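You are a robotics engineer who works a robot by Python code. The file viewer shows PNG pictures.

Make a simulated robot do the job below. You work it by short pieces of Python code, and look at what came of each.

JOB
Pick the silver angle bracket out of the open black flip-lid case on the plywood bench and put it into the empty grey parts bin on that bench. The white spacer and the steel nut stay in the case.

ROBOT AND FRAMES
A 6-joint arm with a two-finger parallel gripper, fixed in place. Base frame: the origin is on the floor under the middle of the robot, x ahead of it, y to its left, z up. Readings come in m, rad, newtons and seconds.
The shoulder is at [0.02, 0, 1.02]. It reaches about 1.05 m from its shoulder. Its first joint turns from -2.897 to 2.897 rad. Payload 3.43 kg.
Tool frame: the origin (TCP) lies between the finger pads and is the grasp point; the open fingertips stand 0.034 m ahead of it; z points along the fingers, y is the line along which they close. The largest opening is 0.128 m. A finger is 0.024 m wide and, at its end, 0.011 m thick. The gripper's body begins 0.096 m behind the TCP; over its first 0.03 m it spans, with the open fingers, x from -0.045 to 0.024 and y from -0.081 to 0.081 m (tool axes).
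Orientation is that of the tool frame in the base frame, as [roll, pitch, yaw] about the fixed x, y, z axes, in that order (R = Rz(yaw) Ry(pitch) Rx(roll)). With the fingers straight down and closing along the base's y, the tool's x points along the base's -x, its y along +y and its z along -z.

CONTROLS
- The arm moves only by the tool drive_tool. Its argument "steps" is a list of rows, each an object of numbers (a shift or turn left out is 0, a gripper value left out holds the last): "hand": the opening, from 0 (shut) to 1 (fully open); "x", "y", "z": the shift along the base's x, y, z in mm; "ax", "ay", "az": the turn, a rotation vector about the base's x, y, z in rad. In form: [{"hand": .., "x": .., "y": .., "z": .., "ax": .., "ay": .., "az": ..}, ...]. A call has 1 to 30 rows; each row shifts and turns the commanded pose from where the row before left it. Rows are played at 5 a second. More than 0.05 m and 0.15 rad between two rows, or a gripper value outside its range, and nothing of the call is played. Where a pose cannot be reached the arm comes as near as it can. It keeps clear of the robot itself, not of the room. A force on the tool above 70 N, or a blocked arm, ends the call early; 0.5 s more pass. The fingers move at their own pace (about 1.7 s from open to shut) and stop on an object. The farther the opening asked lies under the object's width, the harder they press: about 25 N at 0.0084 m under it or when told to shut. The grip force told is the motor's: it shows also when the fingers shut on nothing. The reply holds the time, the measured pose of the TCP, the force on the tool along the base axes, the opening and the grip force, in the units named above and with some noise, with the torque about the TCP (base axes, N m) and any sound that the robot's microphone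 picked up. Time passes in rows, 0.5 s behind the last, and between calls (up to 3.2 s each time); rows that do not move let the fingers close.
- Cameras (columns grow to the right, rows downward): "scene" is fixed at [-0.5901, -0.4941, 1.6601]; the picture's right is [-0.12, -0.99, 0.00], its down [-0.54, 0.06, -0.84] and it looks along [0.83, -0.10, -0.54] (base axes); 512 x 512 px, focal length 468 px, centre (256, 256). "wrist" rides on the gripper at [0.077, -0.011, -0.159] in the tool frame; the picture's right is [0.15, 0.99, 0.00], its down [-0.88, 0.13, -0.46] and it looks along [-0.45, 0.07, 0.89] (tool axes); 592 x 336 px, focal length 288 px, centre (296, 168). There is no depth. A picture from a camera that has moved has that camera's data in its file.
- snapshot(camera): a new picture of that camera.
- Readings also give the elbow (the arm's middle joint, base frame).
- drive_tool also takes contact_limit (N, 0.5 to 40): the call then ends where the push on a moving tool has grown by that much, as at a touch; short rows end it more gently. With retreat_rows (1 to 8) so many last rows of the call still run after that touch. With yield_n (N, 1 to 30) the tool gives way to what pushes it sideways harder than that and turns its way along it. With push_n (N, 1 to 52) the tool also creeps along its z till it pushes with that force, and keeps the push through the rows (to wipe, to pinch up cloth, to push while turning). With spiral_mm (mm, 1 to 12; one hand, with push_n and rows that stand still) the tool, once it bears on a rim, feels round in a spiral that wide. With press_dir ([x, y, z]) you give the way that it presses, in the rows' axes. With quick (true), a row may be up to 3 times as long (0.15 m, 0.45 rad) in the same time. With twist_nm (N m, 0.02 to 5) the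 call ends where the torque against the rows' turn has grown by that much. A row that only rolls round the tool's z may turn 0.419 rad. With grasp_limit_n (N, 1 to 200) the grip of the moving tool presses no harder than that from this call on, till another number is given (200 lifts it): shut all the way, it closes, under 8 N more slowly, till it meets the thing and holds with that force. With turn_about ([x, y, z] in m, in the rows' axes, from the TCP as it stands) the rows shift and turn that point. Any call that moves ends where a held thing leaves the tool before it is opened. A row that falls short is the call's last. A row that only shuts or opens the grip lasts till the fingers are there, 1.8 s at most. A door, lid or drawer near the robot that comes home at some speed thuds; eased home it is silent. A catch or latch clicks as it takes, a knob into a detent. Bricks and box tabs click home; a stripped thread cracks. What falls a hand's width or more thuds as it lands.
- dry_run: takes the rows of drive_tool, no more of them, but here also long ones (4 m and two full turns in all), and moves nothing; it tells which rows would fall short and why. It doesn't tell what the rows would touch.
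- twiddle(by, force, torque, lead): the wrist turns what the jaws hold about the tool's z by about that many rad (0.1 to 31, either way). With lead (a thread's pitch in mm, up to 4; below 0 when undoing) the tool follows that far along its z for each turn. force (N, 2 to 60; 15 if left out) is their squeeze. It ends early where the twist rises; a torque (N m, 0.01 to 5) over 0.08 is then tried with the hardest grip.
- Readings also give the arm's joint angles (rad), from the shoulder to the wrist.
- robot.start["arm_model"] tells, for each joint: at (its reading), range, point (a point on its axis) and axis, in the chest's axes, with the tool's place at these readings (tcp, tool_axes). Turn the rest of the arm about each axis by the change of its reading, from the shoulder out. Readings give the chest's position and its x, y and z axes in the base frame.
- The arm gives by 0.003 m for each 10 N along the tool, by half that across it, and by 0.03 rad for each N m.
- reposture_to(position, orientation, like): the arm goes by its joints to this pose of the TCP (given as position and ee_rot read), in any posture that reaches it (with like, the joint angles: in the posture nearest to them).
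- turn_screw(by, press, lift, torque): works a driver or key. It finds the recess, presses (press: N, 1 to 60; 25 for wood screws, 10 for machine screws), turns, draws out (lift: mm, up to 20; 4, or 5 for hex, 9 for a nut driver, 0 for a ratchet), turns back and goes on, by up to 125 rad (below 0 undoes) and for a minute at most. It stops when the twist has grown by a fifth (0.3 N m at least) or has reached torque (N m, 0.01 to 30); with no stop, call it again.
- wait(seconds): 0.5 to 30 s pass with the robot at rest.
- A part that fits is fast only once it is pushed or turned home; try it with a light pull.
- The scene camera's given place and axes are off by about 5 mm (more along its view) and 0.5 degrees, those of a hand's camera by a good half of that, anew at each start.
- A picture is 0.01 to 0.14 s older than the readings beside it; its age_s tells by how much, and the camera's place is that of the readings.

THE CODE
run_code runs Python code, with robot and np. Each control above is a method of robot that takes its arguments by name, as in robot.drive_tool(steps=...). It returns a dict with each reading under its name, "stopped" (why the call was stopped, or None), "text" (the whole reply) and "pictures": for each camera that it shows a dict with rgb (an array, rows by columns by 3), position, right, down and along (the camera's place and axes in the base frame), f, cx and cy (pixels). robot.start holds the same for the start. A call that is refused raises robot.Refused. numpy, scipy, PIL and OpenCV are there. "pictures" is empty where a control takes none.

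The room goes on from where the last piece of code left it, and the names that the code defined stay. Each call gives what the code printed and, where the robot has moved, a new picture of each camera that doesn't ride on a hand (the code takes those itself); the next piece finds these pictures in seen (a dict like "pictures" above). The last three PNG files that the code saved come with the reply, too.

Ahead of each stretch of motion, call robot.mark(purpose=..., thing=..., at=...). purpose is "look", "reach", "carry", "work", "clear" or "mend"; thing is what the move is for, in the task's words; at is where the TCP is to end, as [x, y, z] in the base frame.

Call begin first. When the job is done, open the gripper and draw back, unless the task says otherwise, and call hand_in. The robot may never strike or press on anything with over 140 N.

Request:
begin()

```text
The code runs in /workdir/runs/start0.
time_s: 0.0
position: [0.3305, -0.1858, 1.2595]
ee_rot: [-3.139, -0.002, -3.14]
force: [-0.5, 0.3, -0.8]
ft_torque: [0.02, 0.02, 0.01]
grip_width: 0.1282
grip_force: 0.1
joint angles: [0.538, -0.18, 0.0, 1.616, 0.0, 1.703, -0.538]
elbow: [-0.0073, 0.0152, 1.421]
chest position: [0.0005, 0.0, 1.0178]
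chest axes: [[1.0, -0.0004, -0.0001], [0.0004, 1.0, 0.0], [0.0001, 0.0, 1.0]]
at 0 s; pictures: scene
```

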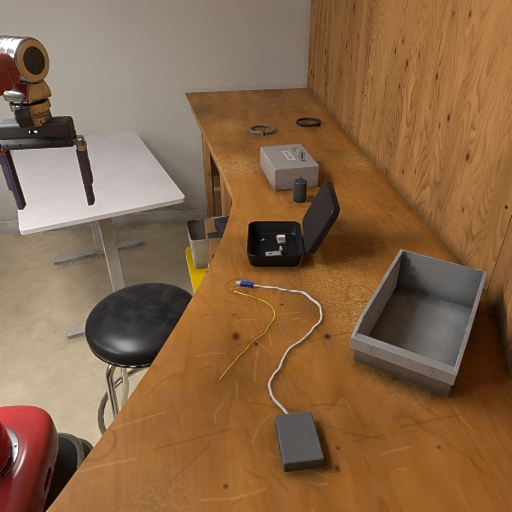

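```python
from PIL import Image
print({k:(v if k!='pictures' else list(v)) for k,v in robot.start.items()})
s=robot.snapshot(camera='scene'); w=robot.snapshot(camera='wrist')
S=s['pictures']['scene']; W=w['pictures']['wrist']
for P in (S,W): print({k:v for k,v in P.items() if k!='rgb'})
Image.fromarray(S['rgb']).crop((220,160,360,300)).resize((980,980),Image.BICUBIC).save('a.png')
Image.fromarray(W['rgb']).resize((1184,672),Image.BICUBIC).save('b.png')
Image.fromarray(S['rgb']).resize((1024,1024),Image.BICUBIC).save('c.png')
```

```text
{'stopped': None, 'text': 'time_s: 0.0\nposition: [0.3305, -0.1858, 1.2595]\nee_rot: [-3.139, -0.002, -3.14]\nforce: [-0.5, 0.3, -0.8]\nft_torque: [0.02, 0.02, 0.01]\ngrip_width: 0.1282\ngrip_force: 0.1\njoint angles: [0.538, -0.18, 0.0, 1.616, 0.0, 1.703, -0.538]\nelbow: [-0.0073, 0.0152, 1.421]\nchest position: [0.0005, 0.0, 1.0178]\nchest axes: [[1.0, -0.0004, -0.0001], [0.0004, 1.0, 0.0], [0.0001, 0.0, 1.0]]', 'time_s': 0.0, 'position': [0.3305, -0.1858, 1.2595], 'ee_rot': [-3.139, -0.002, -3.14], 'force': [-0.5, 0.3, -0.8], 'ft_torque': [0.02, 0.02, 0.01], 'grip_width': 0.1282, 'grip_force': 0.1, 'joint angles': [0.538, -0.18, 0.0, 1.616, 0.0, 1.703, -0.538], 'elbow': [-0.0073, 0.0152, 1.421], 'chest position': [0.0005, 0.0, 1.0178], 'chest axes': [[1.0, -0.0004, -0.0001], [0.0004, 1.0, 0.0], [0.0001, 0.0, 1.0]], 'pictures': ['scene', 'wrist'], 'arm_model': {'at': [0.53843, -0.17907, 0.0, 1.61687, -0.0007, 1.70292, -0.53809], 'range': [[-2.86234, 2.86234], [-1.46608, 2.05949], [0.0, 0.0], [0.03491, 2.56563], [-2.86234, 2.86234], [-2.00713, 2.00713], [-3.00197, 3.00197]], 'point': [[0.0199, 0.0, -0.1735], [0.0199, 0.0, 0.0015], [0.0016, 0.0109, 0.1191], [-0.0073, 0.0162, 0.4006], [0.0975, -0.0464, 0.4574], [0.3299, -0.1852, 0.4936],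 [0.33, -0.1853, 0.4236]], 'axis': [[0.0001, 0.0, -1.0], [0.5128, 0.8585, 0.0001], [0.0, 0.0, 0.0], [0.5128, 0.8585, 0.0001], [0.8509, -0.5082, 0.1327], [0.5128, 0.8585, -0.0007], [0.0005, -0.0011, -1.0]], 'slides': [False, False, False, False, False, False, False], 'tcp': [0.33, -0.1855, 0.2426], 'tool_axes': [[-1.0, 0.0004, -0.0005], [0.0004, 1.0, -0.0011], [0.0005, -0.0011, -1.0]]}}
{'position': array([-0.5901, -0.4941,  1.6601]), 'right': array([-0.1185, -0.993 ,  0.    ]), 'down': array([-0.5373,  0.0641, -0.841 ]), 'along': array([ 0.835 , -0.0997, -0.5411]), 'f': 468.1, 'cx': 256.0, 'cy': 256.0, 'age_s': 0.13}
{'position': array([ 0.2533, -0.1965,  1.4176]), 'right': array([-1.460e-01,  9.892e-01, -1.000e-04]), 'down': array([0.8813, 0.1302, 0.4542]), 'along': array([ 0.4493,  0.0662, -0.8909]), 'f': 287.7, 'cx': 296.0, 'cy': 168.0, 'age_s': 0.116}
at 0 s; pictures: a.png, b.png, c.png
```

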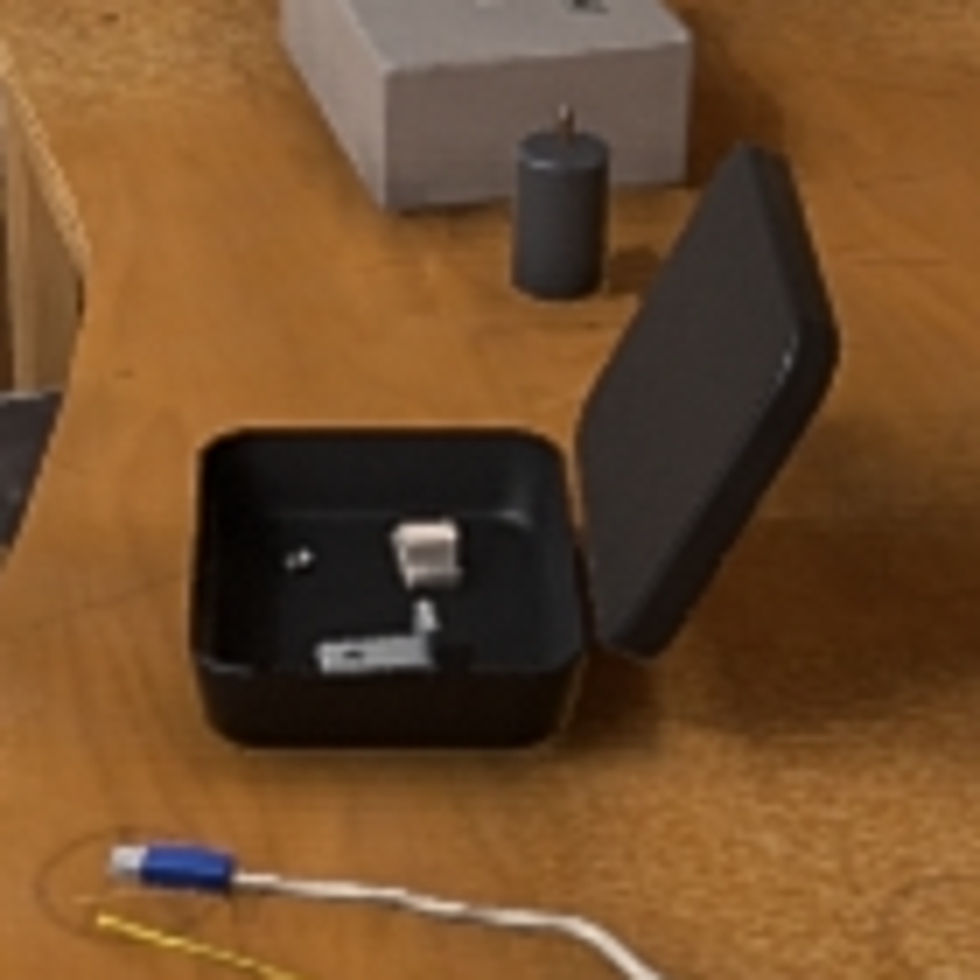

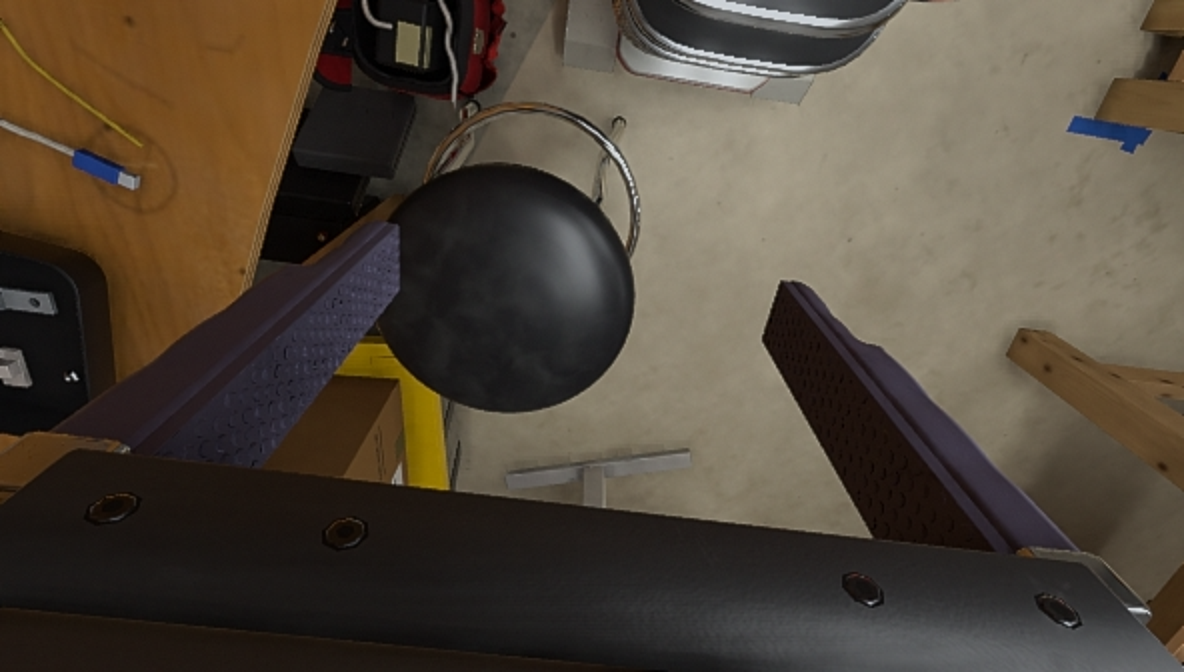

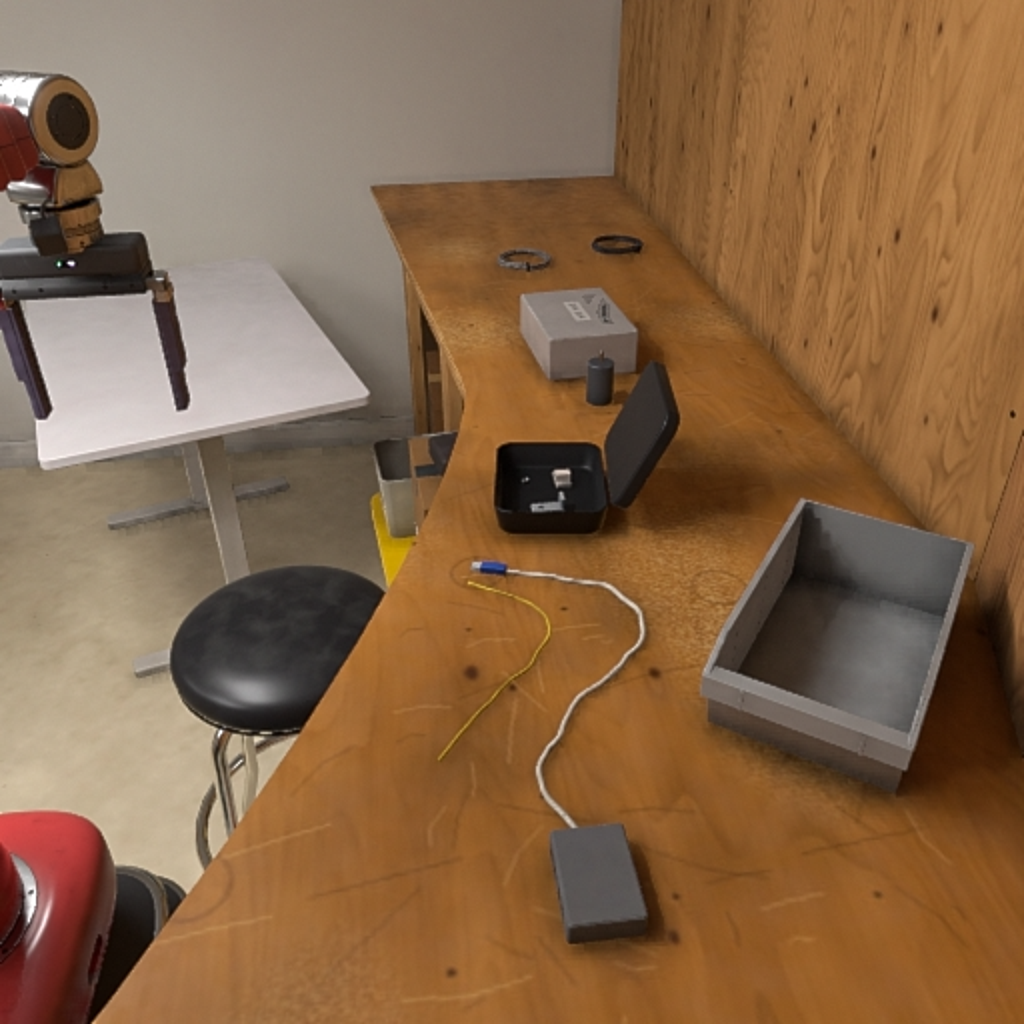

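```python
def ray(P,u,v):
    d=P['along']+P['right']*(u-P['cx'])/P['f']+P['down']*(v-P['cy'])/P['f']
    return np.array(P['position']),d/np.linalg.norm(d)
def tri(*obs):
    A=np.zeros((3,3));b=np.zeros(3);rs=[]
    for P,u,v in obs:
        o,d=ray(P,u,v);M=np.eye(3)-np.outer(d,d);A+=M;b+=M@o;rs.append((o,M))
    x=np.linalg.solve(A,b)
    return x.round(4),[round(float(np.linalg.norm(M@(x-o))),4) for o,M in rs]
def onz(P,u,v,z):
    o,d=ray(P,u,v);return (o+d*(z-o[2])/d[2]).round(4)
def proj(P,x):
    r=np.array(x)-P['position'];zz=r@P['along']
    return np.array([P['cx']+P['f']*(r@P['right'])/zz,P['cy']+P['f']*(r@P['down'])/zz])
S0,W0=S,W
print('plug',tri((S,220+112/7,160+860/7),(W,69,91.5)))
print('wire',tri((S,220+98/7,160+917/7),(W,71,72.5)))
print('nut',tri((S,262.9,239.7),(W,35.5,188.5)))
print('hole',tri((S,270.3,253.6),(W,17.5,151)))
Image.fromarray(W['rgb']).crop((0,100,100,230)).resize((800,1040),Image.BICUBIC).save('b.png')
```

```text
plug (array([ 0.4136, -0.5599,  0.9282]), [0.001, 0.001])
wire (array([ 0.3818, -0.552 ,  0.9258]), [0.001, 0.001])
nut (array([ 0.6165, -0.6589,  0.9345]), [0.0007, 0.0007])
hole (array([ 0.537 , -0.6701,  0.9345]), [0.0003, 0.0003])
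at 0 s; pictures: b.png
```

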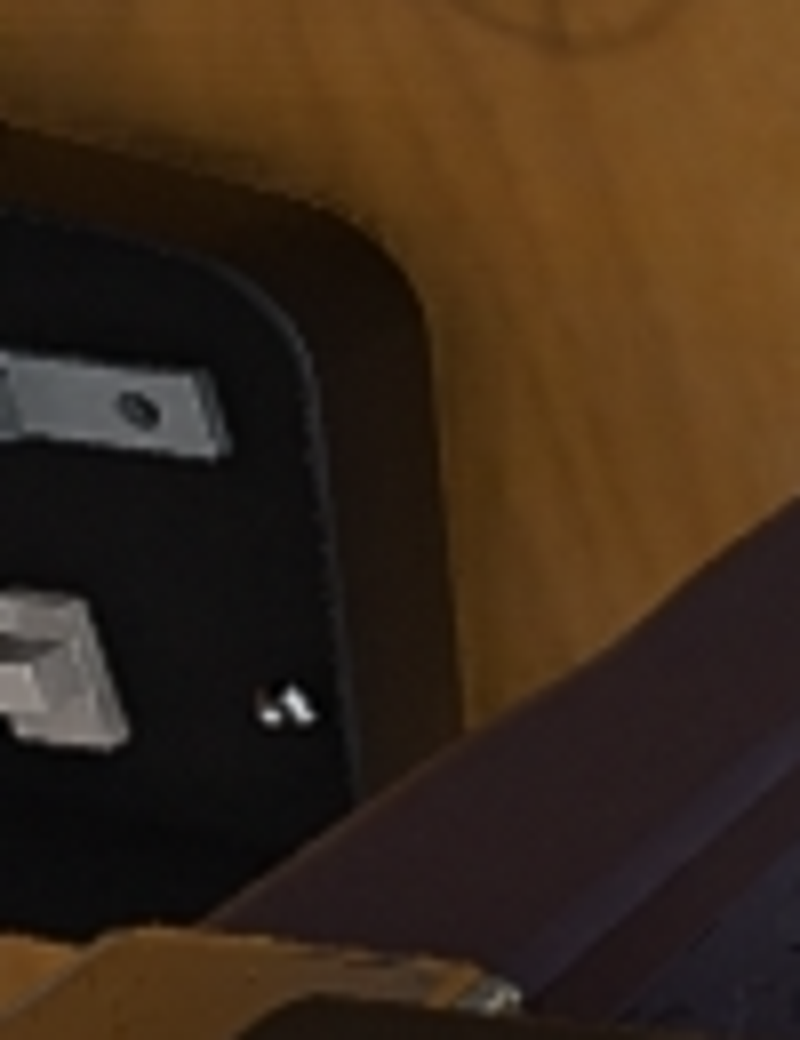

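```python
c=lambda X,Y:(220+X/7,160+Y/7)
print('near bottom',onz(S,*c(400,748),0.925),onz(S,*c(250,745),0.925),onz(S,*c(530,747),0.925))
for z in (0.96,0.965,0.97,0.975,0.98):
    print(z,'near rim',onz(S,*c(400,672),z),'far rim',onz(S,*c(400,428),z),'L',onz(S,*c(193,560),z),'R',onz(S,*c(582,560),z))
print('far floor',onz(S,*c(400,513),0.929))
print('bracket',[onz(S,*c(*p),0.932) for p in [(318,645),(322,668),(430,665),(425,634)]])
print('spacer',[onz(S,*c(*p),0.93) for p in [(405,587),(460,583)]])
for z in (0.95,0.96,0.97): print('up',z,onz(S,*c(425,600),z))
for z in (1.05,1.08,1.1): print('lid',z,onz(S,*c(760,145),z),onz(S,*c(835,340),z))
print('bin bottom',onz(S,709/2,720/2,0.925),onz(S,895/2,792/2,0.925), onz(S,793/2,578/2,0.928))
for z in (0.99,1.0,1.02,1.03,1.04):
    print(z,[onz(S,u/2,v/2,z) for u,v in [(703,677),(911,750),(972,545),(802,499)]])
Image.fromarray(S['rgb']).crop((340,235,500,405)).resize((960,1020),Image.BICUBIC).save('a.png')
```

```text
near bottom [ 0.4814 -0.6817  0.925 ] [ 0.4907 -0.6223  0.925 ] [ 0.476  -0.7335  0.925 ]
0.96 near rim [ 0.4833 -0.6811  0.96  ] far rim [ 0.6824 -0.7126  0.96  ] L [ 0.5789 -0.6089  0.96  ] R [ 0.5597 -0.77    0.96  ]
0.965 near rim [ 0.4757 -0.6798  0.965 ] far rim [ 0.6733 -0.711   0.965 ] L [ 0.5705 -0.6081  0.965 ] R [ 0.5515 -0.768   0.965 ]
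0.97 near rim [ 0.468  -0.6785  0.97  ] far rim [ 0.6642 -0.7095  0.97  ] L [ 0.5622 -0.6073  0.97  ] R [ 0.5432 -0.766   0.97  ]
0.975 near rim [ 0.4603 -0.6771  0.975 ] far rim [ 0.6551 -0.7079  0.975 ] L [ 0.5538 -0.6064  0.975 ] R [ 0.535  -0.7641  0.975 ]
0.98 near rim [ 0.4527 -0.6758  0.98  ] far rim [ 0.646  -0.7063  0.98  ] L [ 0.5455 -0.6056  0.98  ] R [ 0.5268 -0.7621  0.98  ]
far floor [ 0.6604 -0.7099  0.929 ]
bracket [array([ 0.5508, -0.658 ,  0.932 ]), array([ 0.5331, -0.6572,  0.932 ]), array([ 0.5301, -0.7017,  0.932 ]), array([ 0.5541, -0.7036,  0.932 ])]
spacer [array([ 0.5957, -0.7018,  0.93  ]), array([ 0.5962, -0.7258,  0.93  ])]
up 0.95 [ 0.552  -0.7027  0.95  ]
up 0.96 [ 0.5359 -0.6998  0.96  ]
up 0.97 [ 0.5198 -0.6968  0.97  ]
lid 1.05 [ 0.7674 -0.8909  1.05  ] [ 0.572  -0.8727  1.05  ]
lid 1.08 [ 0.7007 -0.8714  1.08  ] [ 0.5148 -0.854   1.08  ]
lid 1.1 [ 0.6562 -0.8584  1.1   ] [ 0.4768 -0.8416  1.1   ]
bin bottom [ 0.1074 -0.7914  0.925 ] [-0.0097 -0.9455  0.925 ] [ 0.3385 -0.9736  0.928 ]
0.99 [array([ 0.1061, -0.777 ,  0.99  ]), array([-0.015 , -0.9438,  0.99  ]), array([ 0.2997, -1.1813,  0.99  ]), array([ 0.4298, -1.0107,  0.99  ])]
1.0 [array([ 0.0957, -0.7728,  1.    ]), array([-0.0236, -0.9371,  1.    ]), array([ 0.2864, -1.1711,  1.    ]), array([ 0.4145, -1.003 ,  1.    ])]
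1.02 [array([ 0.0749, -0.7643,  1.02  ]), array([-0.0407, -0.9237,  1.02  ]), array([ 0.2598, -1.1506,  1.02  ]), array([ 0.3841, -0.9876,  1.02  ])]
1.03 [array([ 0.0645, -0.7601,  1.03  ]), array([-0.0493, -0.917 ,  1.03  ]), array([ 0.2465, -1.1403,  1.03  ]), array([ 0.3689, -0.9799,  1.03  ])]
1.04 [array([ 0.0541, -0.7559,  1.04  ]), array([-0.0579, -0.9102,  1.04  ]), array([ 0.2333, -1.1301,  1.04  ]), array([ 0.3537, -0.9722,  1.04  ])]
at 0 s; pictures: a.png
```

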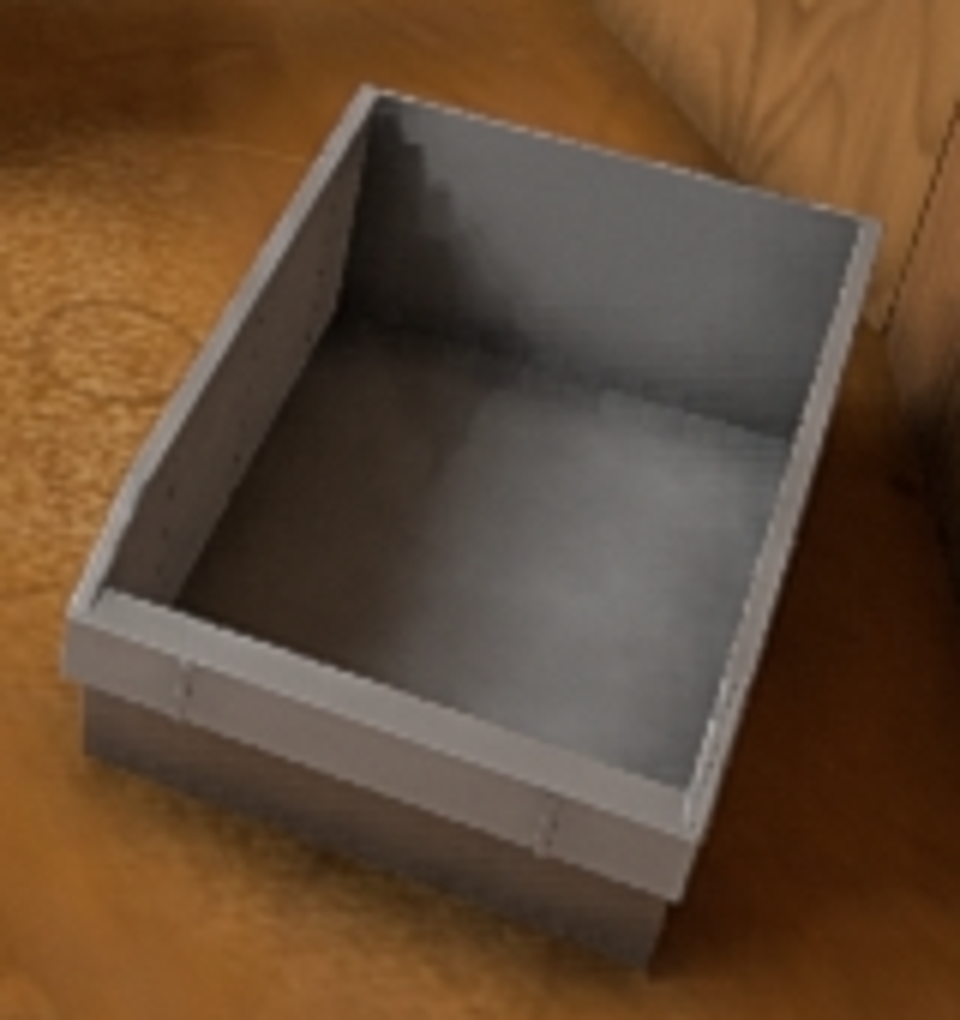

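```python
from scipy.spatial.transform import Rotation as Ro
def Rtool(yaw,lean):
    # yaw: direction (deg) toward which the fingers lean; camera on the robot's side
    a=np.radians(yaw);l=np.radians(lean);h=np.array([np.cos(a),np.sin(a),0])
    z=h*np.sin(l)+np.array([0,0,-np.cos(l)]);x=-h*np.cos(l)+np.array([0,0,-np.sin(l)])
    return np.column_stack([x,np.cross(z,x),z])
cmd={'p':np.array(robot.start['position']),'R':Ro.from_euler('xyz',robot.start['ee_rot']).as_matrix(),'h':1.0}
def row(p0,R0,p1,R1,h=None):
    d=(np.array(p1)-p0)*1000;r=Ro.from_matrix(R1@R0.T).as_rotvec()
    o=dict(x=float(d[0]),y=float(d[1]),z=float(d[2]),ax=float(r[0]),ay=float(r[1]),az=float(r[2]))
    if h is not None:o['hand']=float(h)
    return o
for lean in (20,24,27,30):
    R=Rtool(-90,lean);tip=np.array([0.542,-0.695,0.937]);g=tip-0.034*R[:,2];pre=g-0.11*R[:,2]
    r=robot.dry_run(steps=[row(cmd['p'],cmd['R'],pre,R),row(pre,R,g,R)])
    print(lean,pre.round(3),g.round(3),r['text'])
Image.fromarray(S['rgb']).crop((0,25,120,220)).resize((720,1170),Image.BICUBIC).save('a.png')
```

```text
20 [ 0.542 -0.646  1.072] [ 0.542 -0.683  0.969] would fall short: row 1, 2 (row 1: the arm is stretched; short by 0.018 m and 0.052 rad; no clear posture reaches the last pose from here; it does with the tool turned by [0.0, -0.489, 0.175] rad about the base axes)
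24 [ 0.542 -0.636  1.069] [ 0.542 -0.681  0.968] every row is in reach
27 [ 0.542 -0.63   1.065] [ 0.542 -0.68   0.967] every row is in reach
30 [ 0.542 -0.623  1.062] [ 0.542 -0.678  0.966] every row is in reach
at 0 s; pictures: scene, a.png
```

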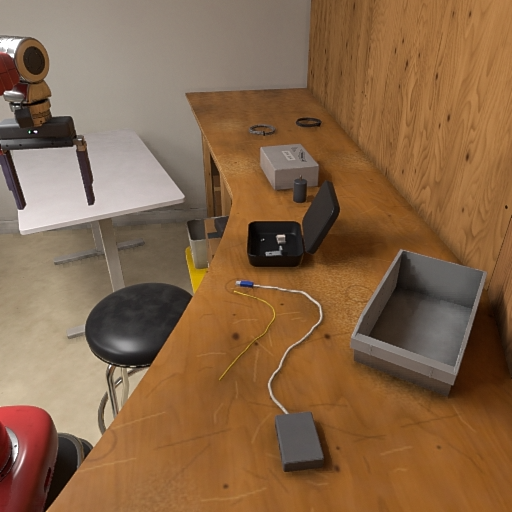

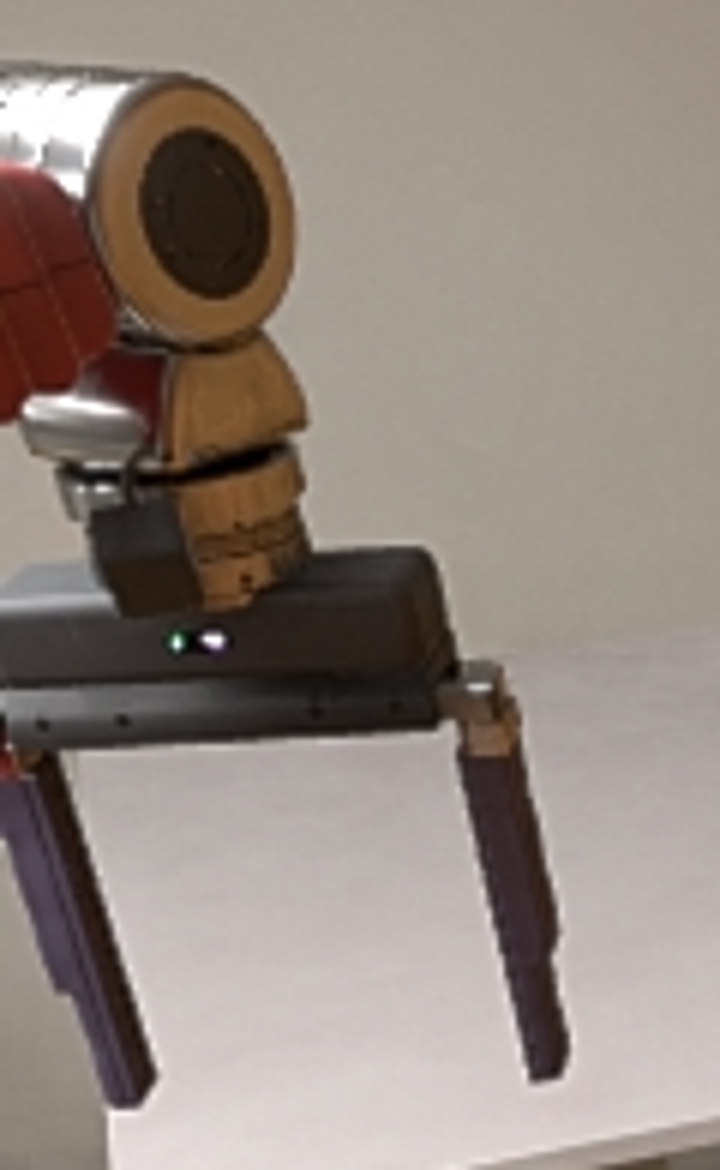

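```python
def prof(n,a=0.25):
    t=(np.arange(n)+0.5)/n
    v=np.sin(np.pi/2*np.clip(np.minimum(t,1-t)/a,0,1))
    return np.cumsum(v)/v.sum()
def plan(p1,R1,n,h=None,ctrl=(),a=0.25,p0=None,R0=None):
    p0=cmd['p'] if p0 is None else p0;R0=cmd['R'] if R0 is None else R0
    pts=[np.array(q,float) for q in (p0,*ctrl,p1)]
    def bez(t):
        q=pts
        while len(q)>1:q=[(1-t)*q[i]+t*q[i+1] for i in range(len(q)-1)]
        return q[0]
    T=np.linspace(0,1,400);B=np.array([bez(t) for t in T]);L=np.r_[0,np.cumsum(np.linalg.norm(np.diff(B,axis=0),axis=1))]
    rv=Ro.from_matrix(R1@R0.T).as_rotvec();out=[]
    for s in prof(n,a):
        t=np.interp(s*L[-1],L,T)
        out.append((bez(t),Ro.from_rotvec(rv*s).as_matrix()@R0,None if h is None else cmd['h']+(h-cmd['h'])*s))
    return out
def rows(poses):
    p,R=cmd['p'],cmd['R'];o=[]
    for q,Q,h in poses:o.append(row(p,R,q,Q,h));p,R=q,Q
    return o
def go(poses,**k):
    r=robot.drive_tool(steps=rows(poses),**k)
    if r['stopped'] is None: cmd['p'],cmd['R']=poses[-1][0],poses[-1][1]
    else: cmd['p']=np.array(r['position']);cmd['R']=Ro.from_euler('xyz',r['ee_rot']).as_matrix()
    if poses[-1][2] is not None: cmd['h']=poses[-1][2]
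    print(r['text']);print('cmd',cmd['p'].round(4),Ro.from_matrix(cmd['R']).as_euler('xyz').round(3));return r
R=Rtool(-90,27);tip=np.array([0.542,-0.695,0.937]);g=tip-0.034*R[:,2];pre=g-0.095*R[:,2]
P=plan(pre,R,16,h=0.39)
print(robot.dry_run(steps=rows(P))['text'])
robot.mark(purpose='reach',thing='silver angle bracket',at=g.round(4).tolist())
r=go(P)
W1=robot.snapshot(camera='wrist')['pictures']['wrist'];S1=robot.snapshot(camera='scene')['pictures']['scene']
Image.fromarray(W1['rgb']).resize((1480,840),Image.BICUBIC).save('b.png')
```

```text
every row is in reach
time_s: 3.8
position: [0.5425, -0.636, 1.0523]
ee_rot: [3.137, 0.474, 1.564]
force: [0.8, 0.8, -0.4]
ft_torque: [0.0, 0.01, 0.0]
grip_width: 0.0513
grip_force: 0.1
joint angles: [0.785, 0.89, 0.0, 0.688, -0.347, 1.234, 0.85]
elbow: [0.2569, -0.2383, 1.2416]
joints allow a turn about the tool's z of: [2.094, -3.84]
chest position: [0.0008, -0.0001, 1.0178]
chest axes: [[1.0, -0.0003, -0.0004], [0.0003, 1.0, 0.0], [0.0004, 0.0, 1.0]]
cmd [ 0.542  -0.6364  1.0519] [3.142 0.471 1.571]
at 4 s; pictures: scene, b.png
```

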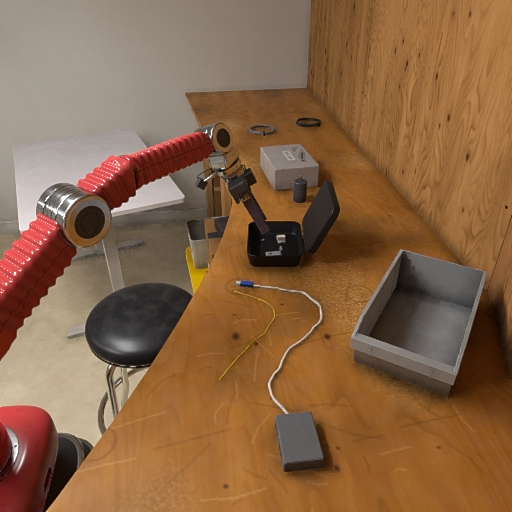

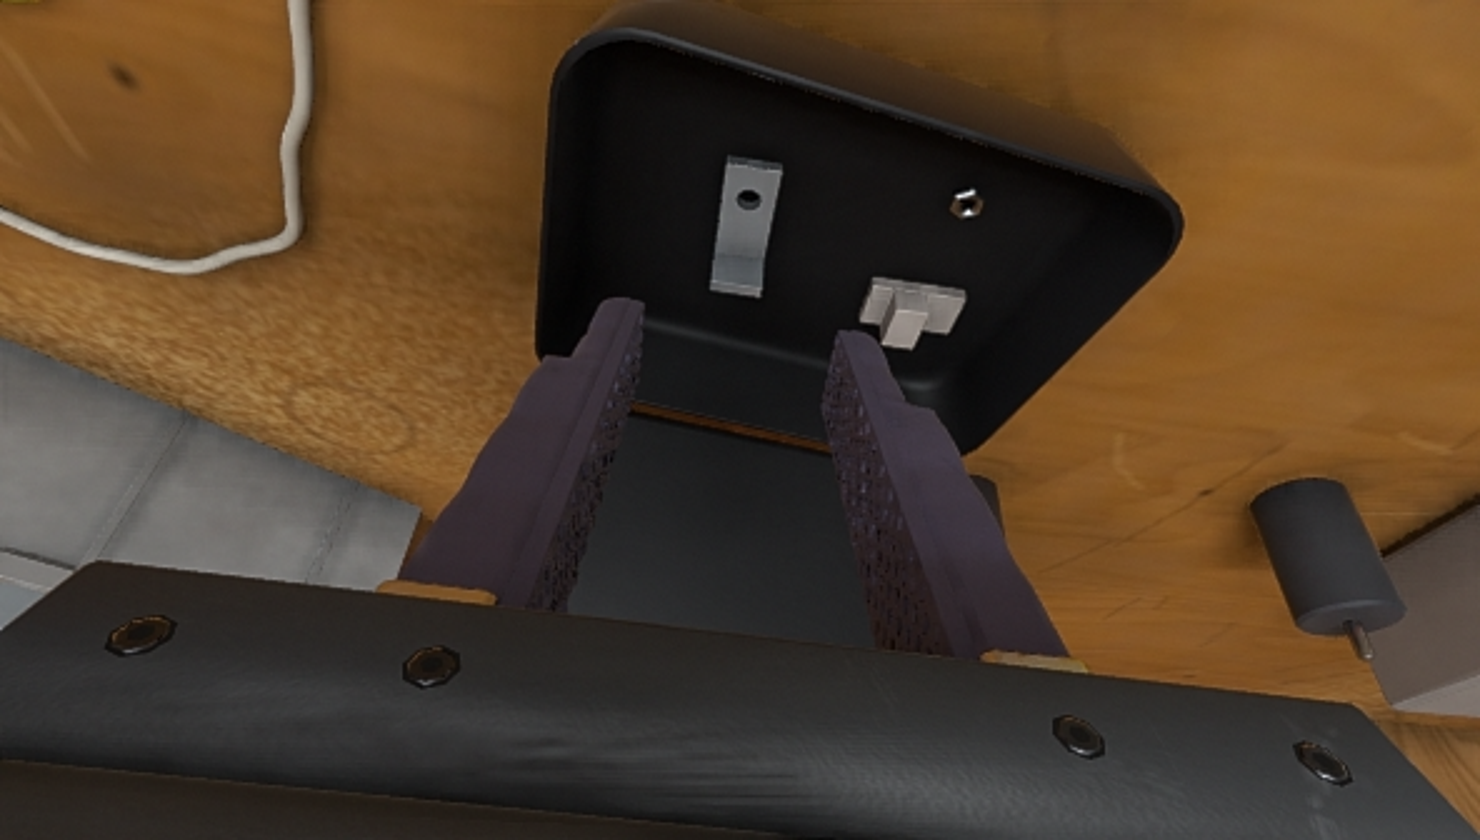

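```python
def avg(cam,n=6):
    Ps=[robot.snapshot(camera=cam)['pictures'][cam] for _ in range(n)]
    P=dict(Ps[0]);P['rgb']=np.mean([p['rgb'] for p in Ps],axis=0).astype(np.uint8)
    for k in ('position','right','down','along'):P[k]=np.mean([p[k] for p in Ps],axis=0)
    return P
W1=avg('wrist');S1=avg('scene')
print({k:v for k,v in W1.items() if k!='rgb'})
print('hole',tri((W1,749/2.5,199/2.5),(W0,17.3,151.2)),tri((W1,749/2.5,199/2.5),(S0,270.3,253.6)),tri((W1,749/2.5,199/2.5),(S0,270.3,253.6),(W0,17.3,151.2)))
print('nut',tri((W1,967/2.5,205/2.5),(W0,35.5,188.5)),tri((W1,967/2.5,205/2.5),(S0,262.9,239.7)))
Image.fromarray(W1['rgb']).crop((230,50,360,180)).resize((1040,1040),Image.BICUBIC).save('b.png')
Image.fromarray(S1['rgb']).crop((240,205,310,275)).resize((1050,1050),Image.BICUBIC).save('a.png')
```

```text
{'position': array([ 0.5306, -0.4948,  1.1591]), 'right': array([ 0.9898,  0.1273, -0.0635]), 'down': array([ 0.126 , -0.5773,  0.8068]), 'along': array([ 0.066 , -0.8066, -0.5875]), 'f': 287.7, 'cx': 296.0, 'cy': 168.0, 'age_s': 0.128}
hole (array([ 0.5405, -0.6714,  0.929 ]), [0.0033, 0.0033]) (array([ 0.5421, -0.6695,  0.9299]), [0.0022, 0.0022]) (array([ 0.5403, -0.6702,  0.9313]), [0.0037, 0.0013, 0.003])
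nut (array([ 0.6215, -0.6597,  0.9287]), [0.0037, 0.0037]) (array([ 0.6243, -0.6587,  0.9288]), [0.0023, 0.0023])
at 4 s; pictures: b.png, a.png
```

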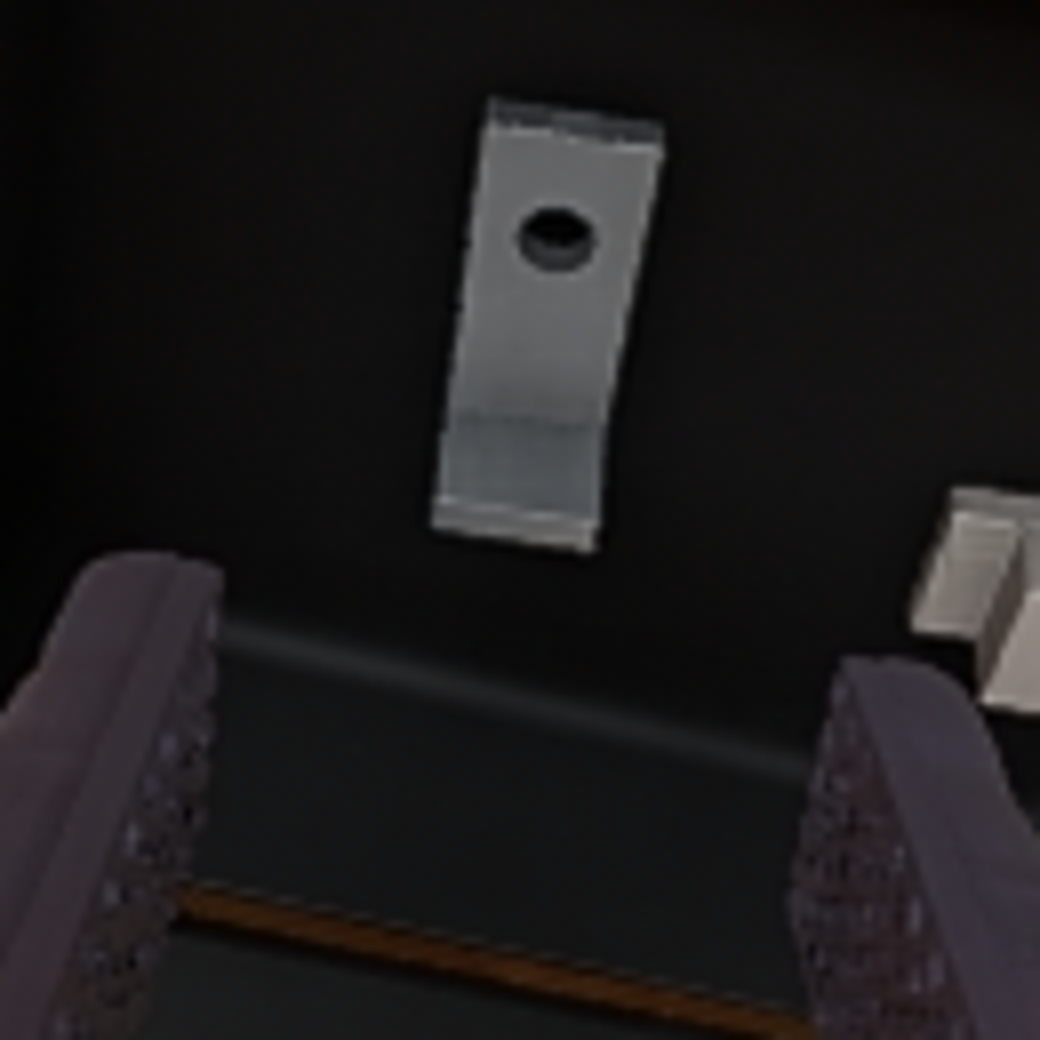

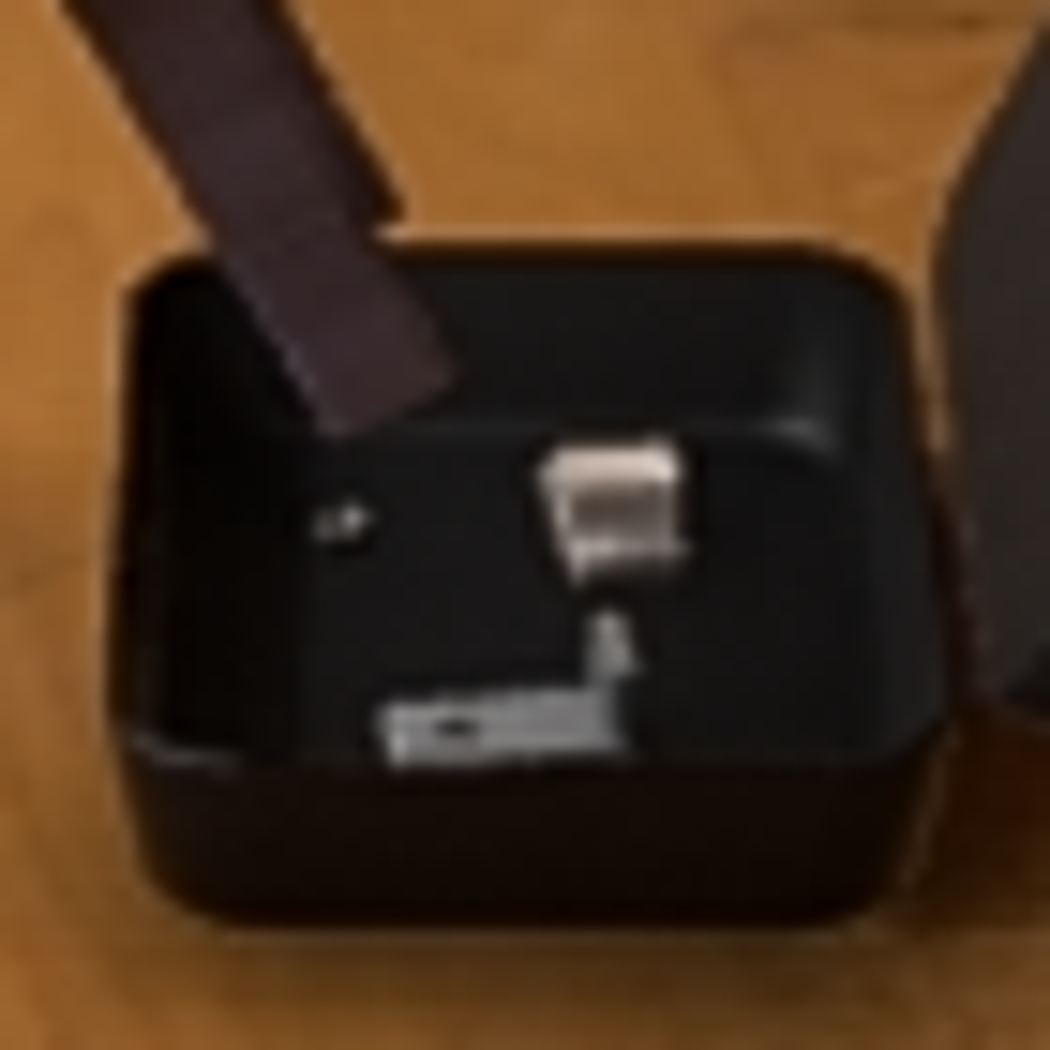

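```python
from PIL import ImageDraw
def pose(r):return np.array(r['position']),Ro.from_euler('xyz',r['ee_rot']).as_matrix()
p,Rm=pose(r);gw=r['grip_width']
for sy in (1,-1):
  for sx in (1,-1):
    q=p+Rm@[sx*0.012,sy*gw/2,0.034];q2=p+Rm@[sx*0.012,sy*(gw/2+0.011),0.034]
    print(sy,sx,q.round(4),'W',((proj(W1,q)-[230,50])*8).round(),'S outer',((proj(S1,q2)-[240,205])*15).round())
p0,R0=pose(robot.start)
for sy in (1,-1):
  for sx in (1,-1):
    q=p0+R0@[sx*0.012,sy*0.064,0.034];print('start',sy,sx,(proj(W0,q)*2).round(),((proj(S0,q)-[0,25])*6).round())
w=lambda X,Y:(230+X/8,50+Y/8); s_=lambda X,Y:(240+X/15,205+Y/15)
for z in (0.927,0.93,0.933):
    C=[onz(W1,*w(*a),z) for a in [(484,126),(664,148),(604,428),(448,413)]]
    d=(C[2]+C[3]-C[0]-C[1])/2
    print(z,C,np.degrees(np.arctan2(d[1],d[0])),np.linalg.norm(d),np.degrees(np.arctan2(*(C[1]-C[0])[[1,0]])))
    print('  S',[onz(S1,*s_(*a),z) for a in [(392,760),(380,705),(590,688),(600,745),(458,728)]])
for z in (0.942,0.945,0.948,0.951):print(z,[onz(W1,*w(*a),z) for a in [(437,500),(600,520),(596,552),(431,528)]])
```

```text
1 1 [ 0.5683 -0.641   1.0167] W [841. 653.] S outer [278. 258.]
1 -1 [ 0.5681 -0.6623  1.0276] W [787. 894.] S outer [390. 202.]
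-1 1 [ 0.517  -0.6407  1.0165] W [264. 571.] S outer [326. 452.]
-1 -1 [ 0.5168 -0.6621  1.0274] W [239. 820.] S outer [443. 393.]
start 1 1 [772. 279.] [ 135. 1096.]
start 1 -1 [754. 338.] [ 155. 1065.]
start -1 1 [410. 229.] [ 522. 1075.]
start -1 -1 [410. 293.] [ 534. 1045.]
0.927 [array([ 0.5312, -0.6553,  0.927 ]), array([ 0.5522, -0.6547,  0.927 ]), array([ 0.5518, -0.6975,  0.927 ]), array([ 0.5314, -0.6987,  0.927 ])] -90.13293660487408 0.04310011600912459 1.6365770416168393
  S [array([ 0.5395, -0.6585,  0.927 ]), array([ 0.5595, -0.6589,  0.927 ]), array([ 0.5608, -0.7007,  0.927 ]), array([ 0.54  , -0.6993,  0.927 ]), array([ 0.5494, -0.6729,  0.927 ])]
0.93 [array([ 0.5312, -0.6533,  0.93  ]), array([ 0.5519, -0.6526,  0.93  ]), array([ 0.5515, -0.6949,  0.93  ]), array([ 0.5314, -0.6961,  0.93  ])] -90.1346549330802 0.04255011750865093 1.9368003862211478
  S [array([ 0.5349, -0.6579,  0.93  ]), array([ 0.5548, -0.6583,  0.93  ]), array([ 0.5561, -0.6999,  0.93  ]), array([ 0.5354, -0.6985,  0.93  ]), array([ 0.5447, -0.6721,  0.93  ])]
0.933 [array([ 0.5312, -0.6512,  0.933 ]), array([ 0.5516, -0.6505,  0.933 ]), array([ 0.5513, -0.6923,  0.933 ]), array([ 0.5313, -0.6935,  0.933 ])] -90.13625605589084 0.04205011890589618 1.965260571920622
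  S [array([ 0.5302, -0.6572,  0.933 ]), array([ 0.5501, -0.6576,  0.933 ]), array([ 0.5514, -0.699 ,  0.933 ]), array([ 0.5308, -0.6976,  0.933 ]), array([ 0.54  , -0.6714,  0.933 ])]
0.942 [array([ 0.5314, -0.7001,  0.942 ]), array([ 0.5523, -0.6996,  0.942 ]), array([ 0.5526, -0.7052,  0.942 ]), array([ 0.531 , -0.7051,  0.942 ])]
0.945 [array([ 0.5313, -0.6972,  0.945 ]), array([ 0.552 , -0.6968,  0.945 ]), array([ 0.5523, -0.7023,  0.945 ]), array([ 0.531 , -0.7022,  0.945 ])]
0.948 [array([ 0.5313, -0.6944,  0.948 ]), array([ 0.5517, -0.6939,  0.948 ]), array([ 0.552 , -0.6994,  0.948 ]), array([ 0.531 , -0.6992,  0.948 ])]
0.951 [array([ 0.5313, -0.6916,  0.951 ]), array([ 0.5514, -0.6911,  0.951 ]), array([ 0.5517, -0.6965,  0.951 ]), array([ 0.531 , -0.6963,  0.951 ])]
at 4 s; pictures: none, as the robot has not moved
```

```python
for z in (0.918,0.921,0.924):
    print(z,'W',onz(W1,420/2.5,510/2.5,z),onz(W1,0,338/2.5,z),'S',onz(S1,340+85/6,235+755/6,z),onz(S1,340+648/6,235+975/6,z),onz(S1,340+338/6,235+315/6,z+.003))
b=lambda X,Y:(340+X/6,235+Y/6)
for z in (1.03,1.035,1.04,1.045):print(z,[onz(S1,*b(*a),z)[:2] for a in [(362,85),(882,218),(125,480),(745,690)]],'W rim',onz(W1,0,548/2.5,z)[:2],onz(W1,75/2.5,570/2.5,z)[:2],onz(W1,0,575/2.5,z)[:2])
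for z in (0.99,0.995,1.0):print(z,[onz(S1,*b(*a),z)[:2] for a in [(66,615),(698,840),(105,592),(688,795)]])
g=np.array([0.542,-0.695,0.934])-0.034*R[:,2]
for tp,yaw in [((0.12,-0.88),-84),((0.12,-0.895),-84),((0.12,-0.91),-84),((0.12,-0.88),-70),((0.12,-0.88),-60)]:
    Q=Rtool(yaw,27);q=np.array([*tp,0.934])-0.034*Q[:,2];up=q-0.12*Q[:,2]
    print(tp,yaw,robot.dry_run(steps=[row(cmd['p'],cmd['R'],up,Q),row(up,Q,q,Q)])['text'])
Image.fromarray(S1['rgb']).crop((340,235,500,405)).resize((960,1020),Image.BICUBIC).save('a.png')
Image.fromarray(W1['rgb']).crop((0,120,190,270)).resize((1140,900),Image.BICUBIC).save('b.png')
```

```text
0.918 W [ 0.3419 -0.9869  0.918 ] [ 0.1511 -0.837   0.918 ] S [ 0.1117 -0.7928  0.918 ] [-0.0079 -0.9491  0.918 ] [ 0.3538 -0.9802  0.921 ]
0.921 W [ 0.3443 -0.9808  0.921 ] [ 0.1558 -0.8328  0.921 ] S [ 0.1088 -0.7916  0.921 ] [-0.0102 -0.9473  0.921 ] [ 0.35   -0.9782  0.924 ]
0.924 W [ 0.3466 -0.9747  0.924 ] [ 0.1605 -0.8285  0.924 ] S [ 0.106  -0.7904  0.924 ] [-0.0126 -0.9454  0.924 ] [ 0.3461 -0.9762  0.927 ]
1.03 [array([ 0.3706, -0.9788]), array([ 0.2508, -1.1452]), array([ 0.1312, -0.7999]), array([ 0.0084, -0.9631])] W rim [ 0.2135 -0.8496] [ 0.2359 -0.8689] [ 0.1877 -0.8884]
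1.035 [array([ 0.363, -0.975]), array([ 0.2442, -1.1401]), array([ 0.1255, -0.7974]), array([ 0.0037, -0.9593])] W rim [ 0.2258 -0.8358] [ 0.2474 -0.8544] [ 0.2009 -0.8732]
1.04 [array([ 0.3554, -0.9711]), array([ 0.2375, -1.1349]), array([ 0.1197, -0.795 ]), array([-0.0011, -0.9556])] W rim [ 0.2381 -0.8221] [ 0.2588 -0.8399] [ 0.2142 -0.8579]
1.045 [array([ 0.3478, -0.9673]), array([ 0.2308, -1.1297]), array([ 0.114 , -0.7926]), array([-0.0058, -0.9519])] W rim [ 0.2503 -0.8083] [ 0.2702 -0.8254] [ 0.2275 -0.8427]
0.99 [array([ 0.1091, -0.7768]), array([-0.0152, -0.9454]), array([ 0.1189, -0.7938]), array([ 0.0034, -0.9513])]
0.995 [array([ 0.1039, -0.7747]), array([-0.0195, -0.942 ]), array([ 0.1136, -0.7915]), array([-0.001 , -0.9479])]
1.0 [array([ 0.0987, -0.7726]), array([-0.0237, -0.9386]), array([ 0.1083, -0.7893]), array([-0.0054, -0.9445])]
(0.12, -0.88) -84 every row is in reach
(0.12, -0.895) -84 every row is in reach
(0.12, -0.91) -84 every row is in reach
(0.12, -0.88) -70 every row is in reach
(0.12, -0.88) -60 every row is in reach
at 4 s; pictures: scene, a.png, b.png
```

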